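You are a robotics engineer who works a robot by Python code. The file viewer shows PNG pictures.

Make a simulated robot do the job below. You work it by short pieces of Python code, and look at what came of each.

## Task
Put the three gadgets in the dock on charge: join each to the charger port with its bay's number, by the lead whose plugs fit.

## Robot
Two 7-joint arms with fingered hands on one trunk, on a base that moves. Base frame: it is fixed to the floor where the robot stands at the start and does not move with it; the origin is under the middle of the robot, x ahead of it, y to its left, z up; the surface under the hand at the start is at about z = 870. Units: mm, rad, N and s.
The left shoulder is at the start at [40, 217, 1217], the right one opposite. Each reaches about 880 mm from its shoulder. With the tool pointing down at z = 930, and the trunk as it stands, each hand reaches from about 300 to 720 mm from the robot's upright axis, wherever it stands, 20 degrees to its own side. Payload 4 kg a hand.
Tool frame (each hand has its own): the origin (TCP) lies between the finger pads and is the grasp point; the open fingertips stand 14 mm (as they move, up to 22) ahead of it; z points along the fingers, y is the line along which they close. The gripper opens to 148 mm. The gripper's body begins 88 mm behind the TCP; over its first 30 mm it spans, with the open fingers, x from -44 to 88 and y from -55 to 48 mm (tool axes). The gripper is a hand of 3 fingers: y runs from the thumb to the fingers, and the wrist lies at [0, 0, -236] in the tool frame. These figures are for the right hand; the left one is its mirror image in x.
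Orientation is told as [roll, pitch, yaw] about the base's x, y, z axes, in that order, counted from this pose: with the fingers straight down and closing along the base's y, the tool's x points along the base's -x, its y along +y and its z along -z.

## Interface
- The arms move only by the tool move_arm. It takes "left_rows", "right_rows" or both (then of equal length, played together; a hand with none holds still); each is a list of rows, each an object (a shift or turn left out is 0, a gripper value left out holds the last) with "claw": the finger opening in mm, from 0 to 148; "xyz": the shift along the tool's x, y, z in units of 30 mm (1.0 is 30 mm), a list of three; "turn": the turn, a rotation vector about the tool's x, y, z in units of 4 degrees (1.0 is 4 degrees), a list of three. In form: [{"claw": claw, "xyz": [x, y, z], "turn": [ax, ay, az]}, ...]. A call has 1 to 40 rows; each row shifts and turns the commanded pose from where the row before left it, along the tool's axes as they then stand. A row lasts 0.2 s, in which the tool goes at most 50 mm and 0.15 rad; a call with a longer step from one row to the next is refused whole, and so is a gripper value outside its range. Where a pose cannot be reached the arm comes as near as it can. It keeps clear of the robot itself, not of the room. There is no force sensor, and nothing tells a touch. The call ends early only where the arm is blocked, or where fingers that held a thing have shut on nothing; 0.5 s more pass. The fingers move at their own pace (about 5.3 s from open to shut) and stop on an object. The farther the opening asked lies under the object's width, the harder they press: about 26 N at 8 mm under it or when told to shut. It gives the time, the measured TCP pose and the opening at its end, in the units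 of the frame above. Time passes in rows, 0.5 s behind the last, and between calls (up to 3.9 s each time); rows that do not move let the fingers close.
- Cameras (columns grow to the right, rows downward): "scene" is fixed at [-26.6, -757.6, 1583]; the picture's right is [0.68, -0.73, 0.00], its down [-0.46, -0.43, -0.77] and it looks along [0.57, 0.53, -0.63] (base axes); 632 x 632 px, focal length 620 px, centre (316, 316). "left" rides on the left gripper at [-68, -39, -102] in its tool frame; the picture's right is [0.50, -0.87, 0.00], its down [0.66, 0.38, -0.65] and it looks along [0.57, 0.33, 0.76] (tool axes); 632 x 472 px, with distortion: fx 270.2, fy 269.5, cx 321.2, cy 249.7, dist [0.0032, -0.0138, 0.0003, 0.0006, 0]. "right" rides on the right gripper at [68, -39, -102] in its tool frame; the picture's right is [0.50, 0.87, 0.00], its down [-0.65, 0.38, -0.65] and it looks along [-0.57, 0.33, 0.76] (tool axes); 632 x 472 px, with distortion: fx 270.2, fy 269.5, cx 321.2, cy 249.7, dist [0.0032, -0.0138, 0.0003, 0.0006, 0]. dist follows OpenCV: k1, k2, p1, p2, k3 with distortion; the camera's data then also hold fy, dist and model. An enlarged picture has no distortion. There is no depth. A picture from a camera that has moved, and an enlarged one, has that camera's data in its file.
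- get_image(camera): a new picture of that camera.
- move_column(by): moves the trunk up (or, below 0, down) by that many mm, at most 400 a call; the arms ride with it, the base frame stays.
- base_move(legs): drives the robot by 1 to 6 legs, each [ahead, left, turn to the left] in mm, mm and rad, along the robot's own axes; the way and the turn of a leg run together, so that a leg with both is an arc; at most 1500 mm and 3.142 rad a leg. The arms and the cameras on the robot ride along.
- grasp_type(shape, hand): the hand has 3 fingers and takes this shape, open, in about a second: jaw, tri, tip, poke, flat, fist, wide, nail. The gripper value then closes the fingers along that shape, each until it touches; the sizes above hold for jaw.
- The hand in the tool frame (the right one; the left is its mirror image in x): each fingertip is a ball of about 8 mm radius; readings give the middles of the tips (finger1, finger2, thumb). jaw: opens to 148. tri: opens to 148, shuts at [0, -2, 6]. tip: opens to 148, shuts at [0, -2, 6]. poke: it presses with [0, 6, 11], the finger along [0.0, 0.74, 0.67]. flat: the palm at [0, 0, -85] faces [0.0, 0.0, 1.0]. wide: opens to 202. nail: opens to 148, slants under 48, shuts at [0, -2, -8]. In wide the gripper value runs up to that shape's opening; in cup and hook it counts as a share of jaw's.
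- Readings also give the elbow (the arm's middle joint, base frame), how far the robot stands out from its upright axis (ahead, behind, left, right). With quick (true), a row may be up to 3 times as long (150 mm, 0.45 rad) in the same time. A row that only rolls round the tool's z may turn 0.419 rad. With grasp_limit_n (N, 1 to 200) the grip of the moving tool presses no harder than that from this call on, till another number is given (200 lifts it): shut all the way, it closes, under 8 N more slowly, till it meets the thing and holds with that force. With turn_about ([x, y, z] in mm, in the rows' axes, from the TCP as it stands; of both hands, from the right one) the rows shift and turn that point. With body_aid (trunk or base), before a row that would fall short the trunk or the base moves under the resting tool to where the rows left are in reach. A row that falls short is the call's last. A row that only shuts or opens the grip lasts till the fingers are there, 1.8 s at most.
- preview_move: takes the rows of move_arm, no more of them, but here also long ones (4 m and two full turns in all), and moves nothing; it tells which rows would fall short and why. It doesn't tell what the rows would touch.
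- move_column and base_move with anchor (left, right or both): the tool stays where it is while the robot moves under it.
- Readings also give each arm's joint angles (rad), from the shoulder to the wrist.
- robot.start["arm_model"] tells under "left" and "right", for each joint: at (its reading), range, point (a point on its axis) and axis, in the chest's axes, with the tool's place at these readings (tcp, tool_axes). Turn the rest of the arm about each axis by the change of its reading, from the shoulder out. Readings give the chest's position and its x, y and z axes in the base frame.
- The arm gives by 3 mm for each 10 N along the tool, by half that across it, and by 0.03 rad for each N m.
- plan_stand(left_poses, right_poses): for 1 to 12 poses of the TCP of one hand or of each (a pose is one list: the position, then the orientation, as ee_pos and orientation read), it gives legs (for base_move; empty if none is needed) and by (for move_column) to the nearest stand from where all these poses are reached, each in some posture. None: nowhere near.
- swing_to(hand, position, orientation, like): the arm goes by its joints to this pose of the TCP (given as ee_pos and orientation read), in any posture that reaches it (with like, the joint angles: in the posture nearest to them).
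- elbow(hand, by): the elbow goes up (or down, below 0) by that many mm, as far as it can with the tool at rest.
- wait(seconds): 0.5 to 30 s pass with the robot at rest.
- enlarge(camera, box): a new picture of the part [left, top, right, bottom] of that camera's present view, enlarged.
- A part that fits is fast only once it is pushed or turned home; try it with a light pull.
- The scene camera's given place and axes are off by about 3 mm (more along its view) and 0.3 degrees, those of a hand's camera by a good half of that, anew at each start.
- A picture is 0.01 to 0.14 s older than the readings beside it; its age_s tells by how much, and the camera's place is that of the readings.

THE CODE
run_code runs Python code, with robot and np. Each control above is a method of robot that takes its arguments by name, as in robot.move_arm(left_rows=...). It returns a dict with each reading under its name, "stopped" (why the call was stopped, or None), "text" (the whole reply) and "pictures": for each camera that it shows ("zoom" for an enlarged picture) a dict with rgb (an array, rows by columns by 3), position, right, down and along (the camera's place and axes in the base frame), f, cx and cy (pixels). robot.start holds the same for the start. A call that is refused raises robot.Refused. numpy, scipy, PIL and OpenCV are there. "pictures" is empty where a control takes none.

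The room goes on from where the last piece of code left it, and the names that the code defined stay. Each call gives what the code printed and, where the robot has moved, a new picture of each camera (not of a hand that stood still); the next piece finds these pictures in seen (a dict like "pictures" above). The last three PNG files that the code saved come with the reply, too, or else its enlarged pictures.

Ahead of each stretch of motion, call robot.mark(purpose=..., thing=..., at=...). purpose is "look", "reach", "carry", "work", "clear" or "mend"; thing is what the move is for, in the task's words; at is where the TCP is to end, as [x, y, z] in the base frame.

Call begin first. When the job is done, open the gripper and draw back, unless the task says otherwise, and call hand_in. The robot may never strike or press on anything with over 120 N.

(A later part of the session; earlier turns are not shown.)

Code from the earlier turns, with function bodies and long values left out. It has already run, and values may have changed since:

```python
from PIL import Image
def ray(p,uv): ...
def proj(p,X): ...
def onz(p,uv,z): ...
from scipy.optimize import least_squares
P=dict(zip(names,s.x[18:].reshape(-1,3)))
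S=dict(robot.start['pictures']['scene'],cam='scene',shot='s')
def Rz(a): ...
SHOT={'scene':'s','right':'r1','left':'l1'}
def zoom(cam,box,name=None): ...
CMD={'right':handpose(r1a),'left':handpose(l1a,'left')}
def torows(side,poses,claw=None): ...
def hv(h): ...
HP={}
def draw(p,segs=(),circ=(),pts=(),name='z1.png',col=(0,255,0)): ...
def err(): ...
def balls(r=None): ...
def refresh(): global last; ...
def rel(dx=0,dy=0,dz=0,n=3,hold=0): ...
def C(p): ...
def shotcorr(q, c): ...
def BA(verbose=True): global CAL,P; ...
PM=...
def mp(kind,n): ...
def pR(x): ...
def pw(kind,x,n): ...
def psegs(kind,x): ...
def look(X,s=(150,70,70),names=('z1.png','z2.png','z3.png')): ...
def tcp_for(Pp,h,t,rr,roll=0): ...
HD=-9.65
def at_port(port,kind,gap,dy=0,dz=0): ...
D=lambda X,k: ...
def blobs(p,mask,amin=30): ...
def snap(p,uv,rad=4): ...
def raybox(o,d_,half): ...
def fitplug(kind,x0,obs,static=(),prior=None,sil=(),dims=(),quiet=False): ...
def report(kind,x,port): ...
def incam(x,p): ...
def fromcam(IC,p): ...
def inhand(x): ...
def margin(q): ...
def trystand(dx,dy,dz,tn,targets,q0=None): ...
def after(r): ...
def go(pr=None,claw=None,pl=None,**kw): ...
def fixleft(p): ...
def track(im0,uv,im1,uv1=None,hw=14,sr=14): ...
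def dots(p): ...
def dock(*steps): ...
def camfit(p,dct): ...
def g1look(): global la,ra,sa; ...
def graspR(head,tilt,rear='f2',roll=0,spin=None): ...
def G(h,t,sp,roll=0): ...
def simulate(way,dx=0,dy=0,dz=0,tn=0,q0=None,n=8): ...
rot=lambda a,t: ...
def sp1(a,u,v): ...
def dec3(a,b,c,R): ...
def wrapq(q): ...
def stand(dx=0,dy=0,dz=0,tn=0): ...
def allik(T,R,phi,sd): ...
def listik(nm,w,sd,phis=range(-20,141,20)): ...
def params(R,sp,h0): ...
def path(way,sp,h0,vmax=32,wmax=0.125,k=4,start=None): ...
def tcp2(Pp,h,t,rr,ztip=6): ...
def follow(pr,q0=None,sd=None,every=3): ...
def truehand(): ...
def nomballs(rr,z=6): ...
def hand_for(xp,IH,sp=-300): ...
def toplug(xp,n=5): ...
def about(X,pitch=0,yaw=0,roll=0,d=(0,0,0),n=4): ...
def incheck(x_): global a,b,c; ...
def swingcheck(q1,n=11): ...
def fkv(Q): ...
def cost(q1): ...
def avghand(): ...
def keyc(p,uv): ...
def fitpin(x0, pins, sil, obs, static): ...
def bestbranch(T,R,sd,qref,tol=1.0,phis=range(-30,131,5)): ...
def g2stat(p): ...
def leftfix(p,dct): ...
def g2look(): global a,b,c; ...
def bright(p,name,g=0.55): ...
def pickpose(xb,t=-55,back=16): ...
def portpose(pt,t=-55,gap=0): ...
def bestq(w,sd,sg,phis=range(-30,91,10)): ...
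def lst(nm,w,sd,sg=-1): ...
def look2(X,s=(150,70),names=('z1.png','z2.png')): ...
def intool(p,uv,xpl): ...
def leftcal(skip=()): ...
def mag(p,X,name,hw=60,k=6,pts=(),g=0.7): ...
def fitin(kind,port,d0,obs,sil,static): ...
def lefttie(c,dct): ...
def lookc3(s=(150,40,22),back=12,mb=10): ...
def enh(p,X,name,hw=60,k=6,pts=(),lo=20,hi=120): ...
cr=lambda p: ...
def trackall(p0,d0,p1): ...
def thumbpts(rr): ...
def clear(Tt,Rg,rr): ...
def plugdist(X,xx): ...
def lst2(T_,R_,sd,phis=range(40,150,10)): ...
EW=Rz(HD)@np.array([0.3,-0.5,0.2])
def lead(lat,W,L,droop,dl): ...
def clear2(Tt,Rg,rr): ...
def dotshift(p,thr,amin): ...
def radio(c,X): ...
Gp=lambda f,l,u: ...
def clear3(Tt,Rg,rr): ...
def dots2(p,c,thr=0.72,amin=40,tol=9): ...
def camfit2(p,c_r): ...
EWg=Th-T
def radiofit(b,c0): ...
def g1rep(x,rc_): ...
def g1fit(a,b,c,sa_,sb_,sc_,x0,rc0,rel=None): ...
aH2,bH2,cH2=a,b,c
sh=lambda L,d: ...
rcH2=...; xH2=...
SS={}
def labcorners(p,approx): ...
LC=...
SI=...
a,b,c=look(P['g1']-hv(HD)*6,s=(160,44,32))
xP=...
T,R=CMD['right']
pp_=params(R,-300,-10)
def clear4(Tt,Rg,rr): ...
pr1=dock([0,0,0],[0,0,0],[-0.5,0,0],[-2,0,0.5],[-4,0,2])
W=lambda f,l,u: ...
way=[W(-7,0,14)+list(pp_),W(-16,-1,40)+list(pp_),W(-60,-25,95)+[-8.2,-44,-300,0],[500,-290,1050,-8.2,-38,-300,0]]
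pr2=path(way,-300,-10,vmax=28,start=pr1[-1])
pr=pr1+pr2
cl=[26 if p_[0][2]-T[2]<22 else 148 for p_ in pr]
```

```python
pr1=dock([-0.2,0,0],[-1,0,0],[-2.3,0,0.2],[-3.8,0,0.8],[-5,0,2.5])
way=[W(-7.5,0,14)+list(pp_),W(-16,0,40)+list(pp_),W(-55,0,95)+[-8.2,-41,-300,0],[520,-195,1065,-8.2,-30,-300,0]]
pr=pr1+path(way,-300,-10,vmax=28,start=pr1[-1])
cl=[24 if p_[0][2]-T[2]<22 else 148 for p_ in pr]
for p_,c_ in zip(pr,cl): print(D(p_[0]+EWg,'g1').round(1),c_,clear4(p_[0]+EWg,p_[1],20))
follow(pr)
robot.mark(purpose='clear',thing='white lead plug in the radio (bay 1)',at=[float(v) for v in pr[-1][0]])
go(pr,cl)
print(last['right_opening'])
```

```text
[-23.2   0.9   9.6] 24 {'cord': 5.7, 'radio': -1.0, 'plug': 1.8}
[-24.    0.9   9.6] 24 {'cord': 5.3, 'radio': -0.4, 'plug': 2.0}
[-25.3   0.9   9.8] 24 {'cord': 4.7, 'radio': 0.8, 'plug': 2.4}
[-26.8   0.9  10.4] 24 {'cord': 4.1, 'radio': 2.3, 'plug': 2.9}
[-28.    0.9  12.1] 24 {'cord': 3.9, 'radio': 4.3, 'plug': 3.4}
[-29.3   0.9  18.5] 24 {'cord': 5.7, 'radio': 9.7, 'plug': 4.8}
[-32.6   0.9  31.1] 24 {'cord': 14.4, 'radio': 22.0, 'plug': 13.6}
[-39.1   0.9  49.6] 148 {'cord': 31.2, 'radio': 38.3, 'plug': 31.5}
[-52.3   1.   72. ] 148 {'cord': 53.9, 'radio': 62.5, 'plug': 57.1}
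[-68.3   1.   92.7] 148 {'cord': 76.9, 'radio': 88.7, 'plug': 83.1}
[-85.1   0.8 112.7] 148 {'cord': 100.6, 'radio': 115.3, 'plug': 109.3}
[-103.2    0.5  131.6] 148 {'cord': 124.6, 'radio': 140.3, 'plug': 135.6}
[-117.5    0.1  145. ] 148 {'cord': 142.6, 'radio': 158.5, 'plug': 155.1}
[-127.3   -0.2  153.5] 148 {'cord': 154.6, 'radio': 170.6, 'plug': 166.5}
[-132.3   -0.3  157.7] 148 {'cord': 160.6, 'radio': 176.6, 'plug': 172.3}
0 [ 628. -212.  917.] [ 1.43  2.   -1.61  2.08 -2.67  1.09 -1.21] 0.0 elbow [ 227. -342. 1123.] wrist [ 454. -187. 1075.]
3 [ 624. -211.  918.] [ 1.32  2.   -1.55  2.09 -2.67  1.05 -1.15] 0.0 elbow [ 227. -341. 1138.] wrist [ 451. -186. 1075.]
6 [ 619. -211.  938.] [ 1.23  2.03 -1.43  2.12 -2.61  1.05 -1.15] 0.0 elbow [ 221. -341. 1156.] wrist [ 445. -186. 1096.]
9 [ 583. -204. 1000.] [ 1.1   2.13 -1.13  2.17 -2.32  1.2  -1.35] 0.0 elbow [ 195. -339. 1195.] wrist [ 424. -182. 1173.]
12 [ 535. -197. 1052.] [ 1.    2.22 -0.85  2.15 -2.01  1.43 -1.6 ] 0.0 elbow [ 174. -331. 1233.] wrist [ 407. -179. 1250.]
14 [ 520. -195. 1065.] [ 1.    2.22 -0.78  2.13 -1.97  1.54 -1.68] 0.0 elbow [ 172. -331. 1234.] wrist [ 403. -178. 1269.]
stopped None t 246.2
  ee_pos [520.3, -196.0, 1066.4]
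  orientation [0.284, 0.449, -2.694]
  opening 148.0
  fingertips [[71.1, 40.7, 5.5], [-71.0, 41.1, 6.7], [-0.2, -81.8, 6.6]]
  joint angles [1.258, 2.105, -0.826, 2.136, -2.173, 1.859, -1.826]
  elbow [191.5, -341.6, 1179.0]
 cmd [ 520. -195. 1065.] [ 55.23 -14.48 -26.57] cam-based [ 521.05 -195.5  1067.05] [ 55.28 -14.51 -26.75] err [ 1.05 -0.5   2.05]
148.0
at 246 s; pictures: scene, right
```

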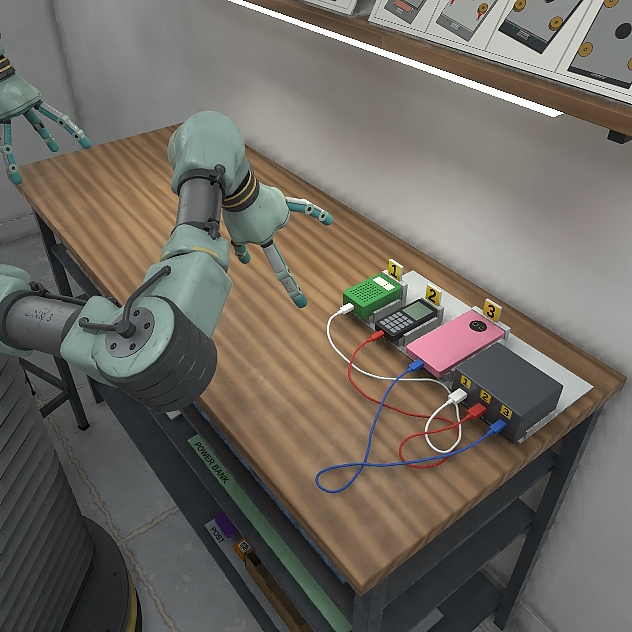

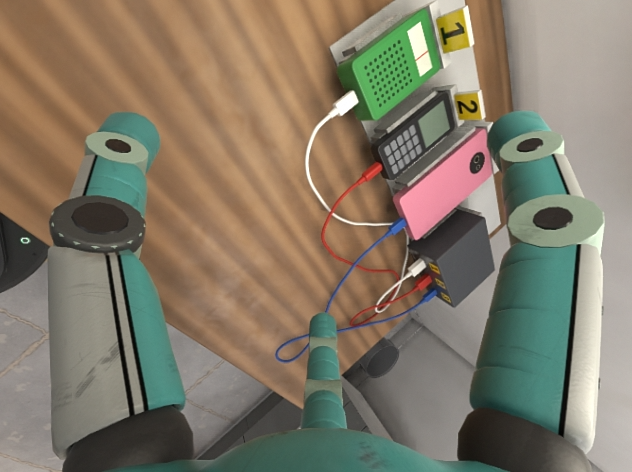

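```python
FS={}
for cam,base,w in (('scene',S,32),('right',dict(HP['pic'],cam='right',shot=SHOT['right']),40)):
    rows=[]
    for ks in (('g1','g2','g3'),('c1','c2','c3')):
        row=[]
        for k_ in ks:
            u,v=proj(C(base),P[k_]-hv(HD)*8+[0,0,3]);hh=w*base['rgb'].shape[0]/632
            FS[cam,k_]=zoom(cam,[u-w/2,v-hh/2,u+w/2,v+hh/2]);row.append(FS[cam,k_]['rgb'])
        rows.append(np.hstack(row))
    Image.fromarray(np.vstack(rows)).save('z1.png' if cam=='scene' else 'z2.png')
zoom('scene',[300,235,590,525],'z3.png');
```

```text
at 246 s; pictures: z1.png, z2.png, z3.png
```

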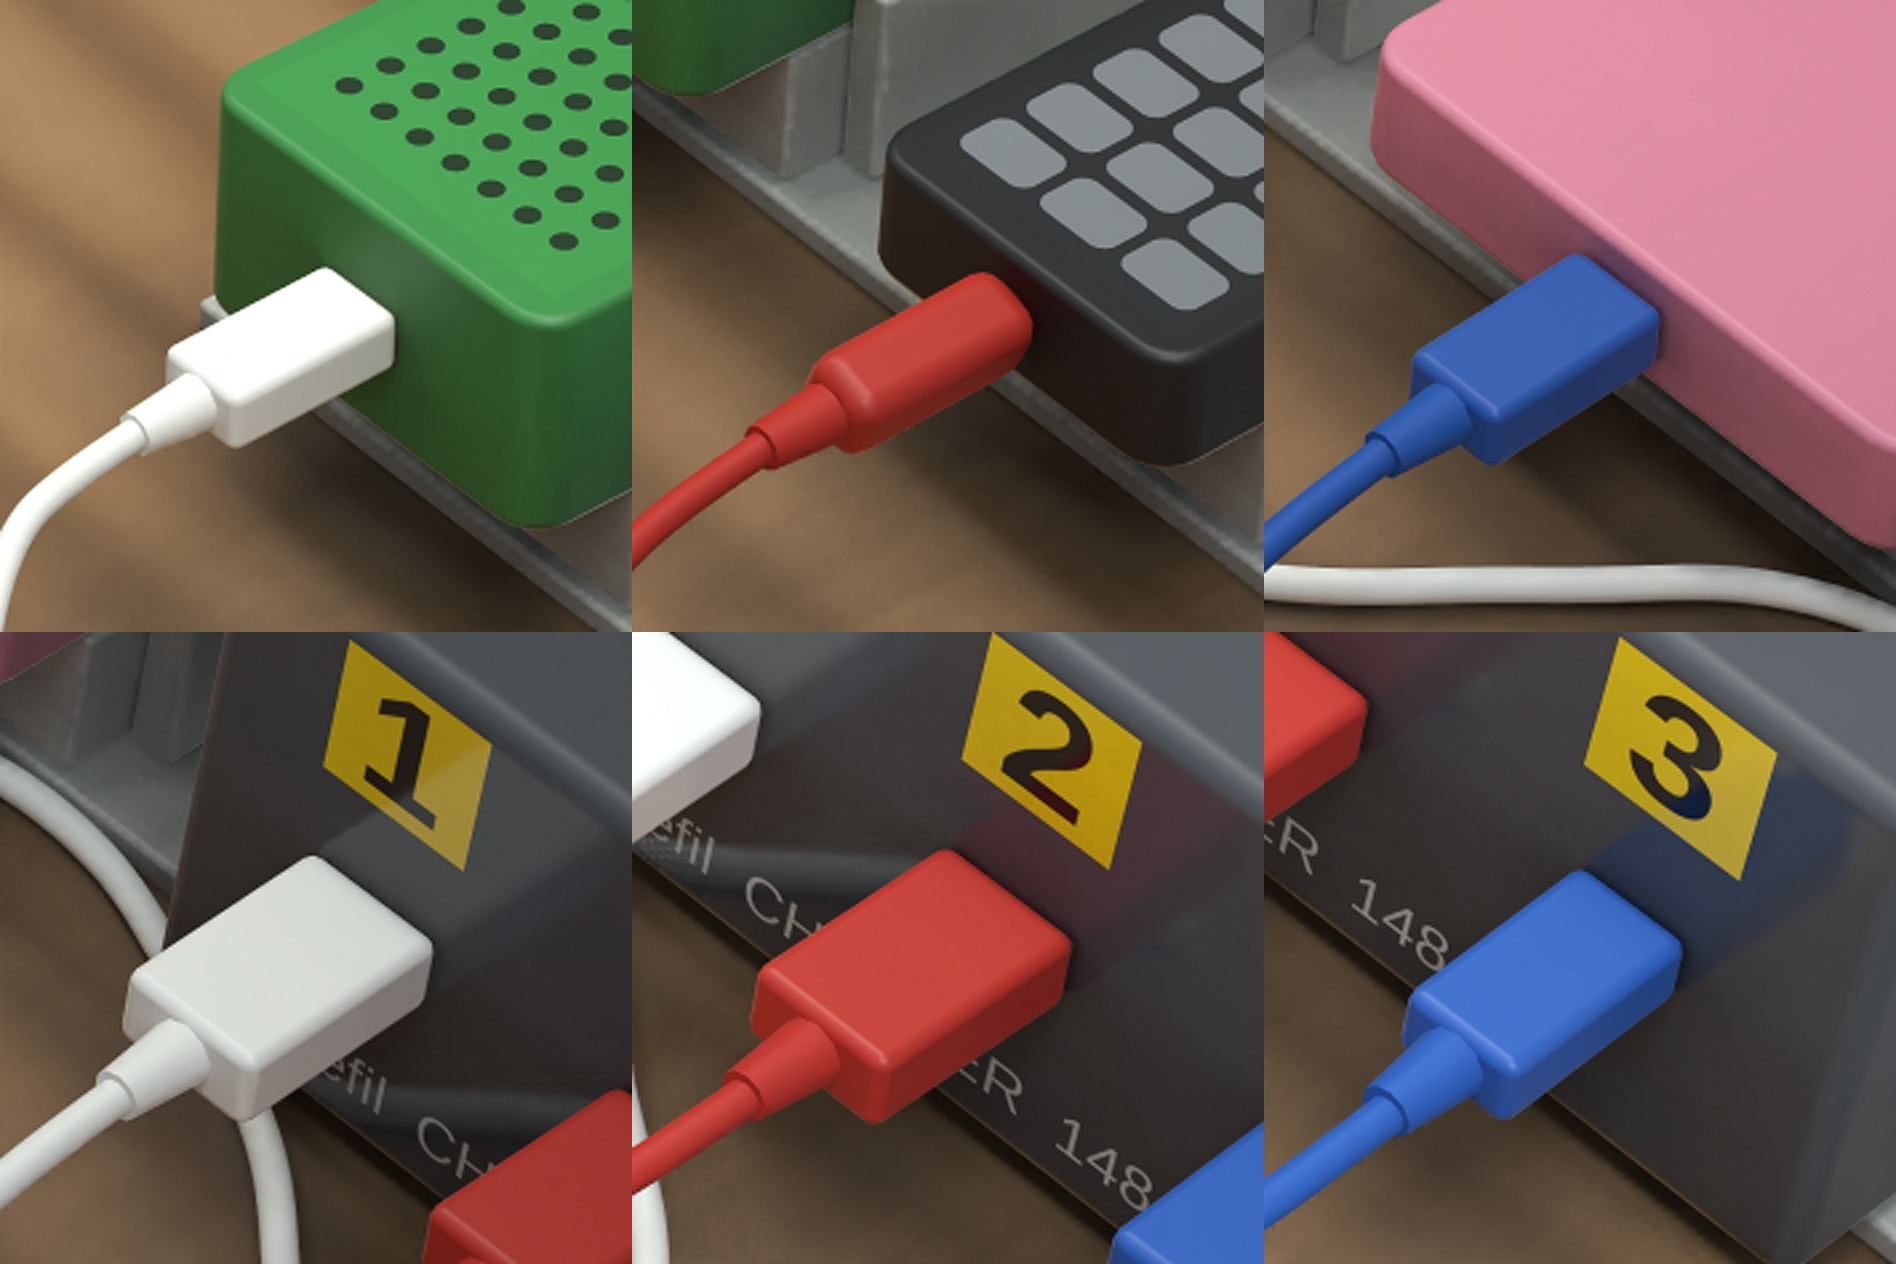

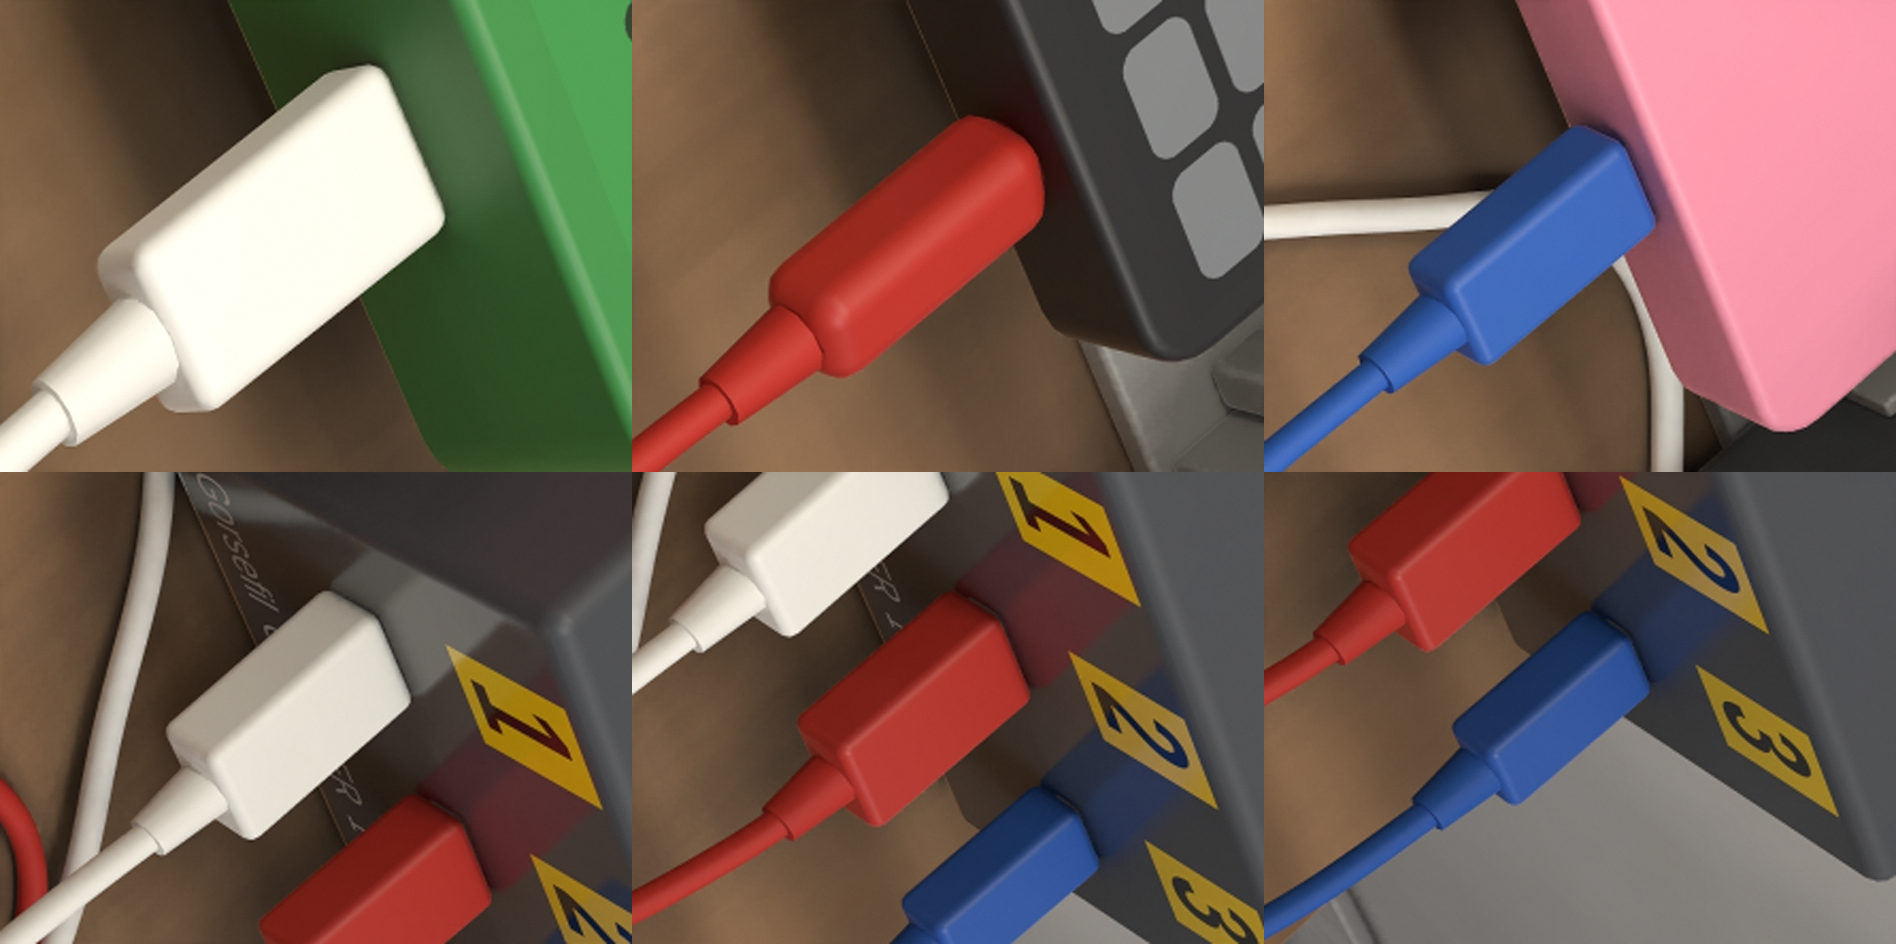

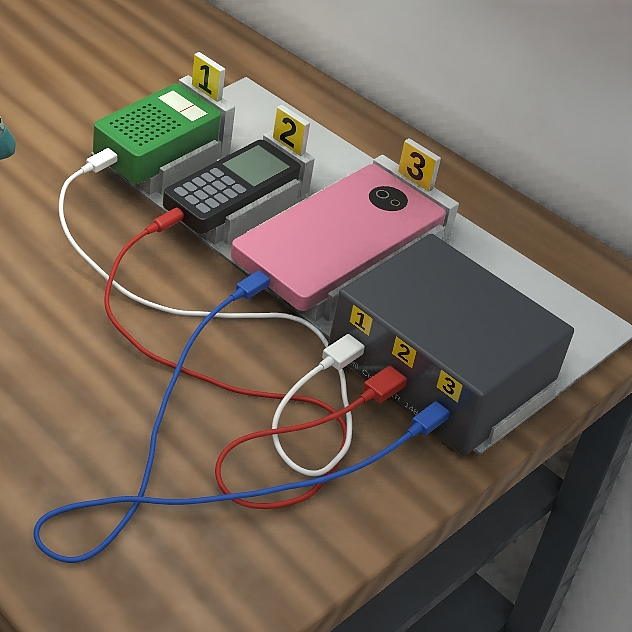

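Request:
hand_in()

```text
Handed in.
```

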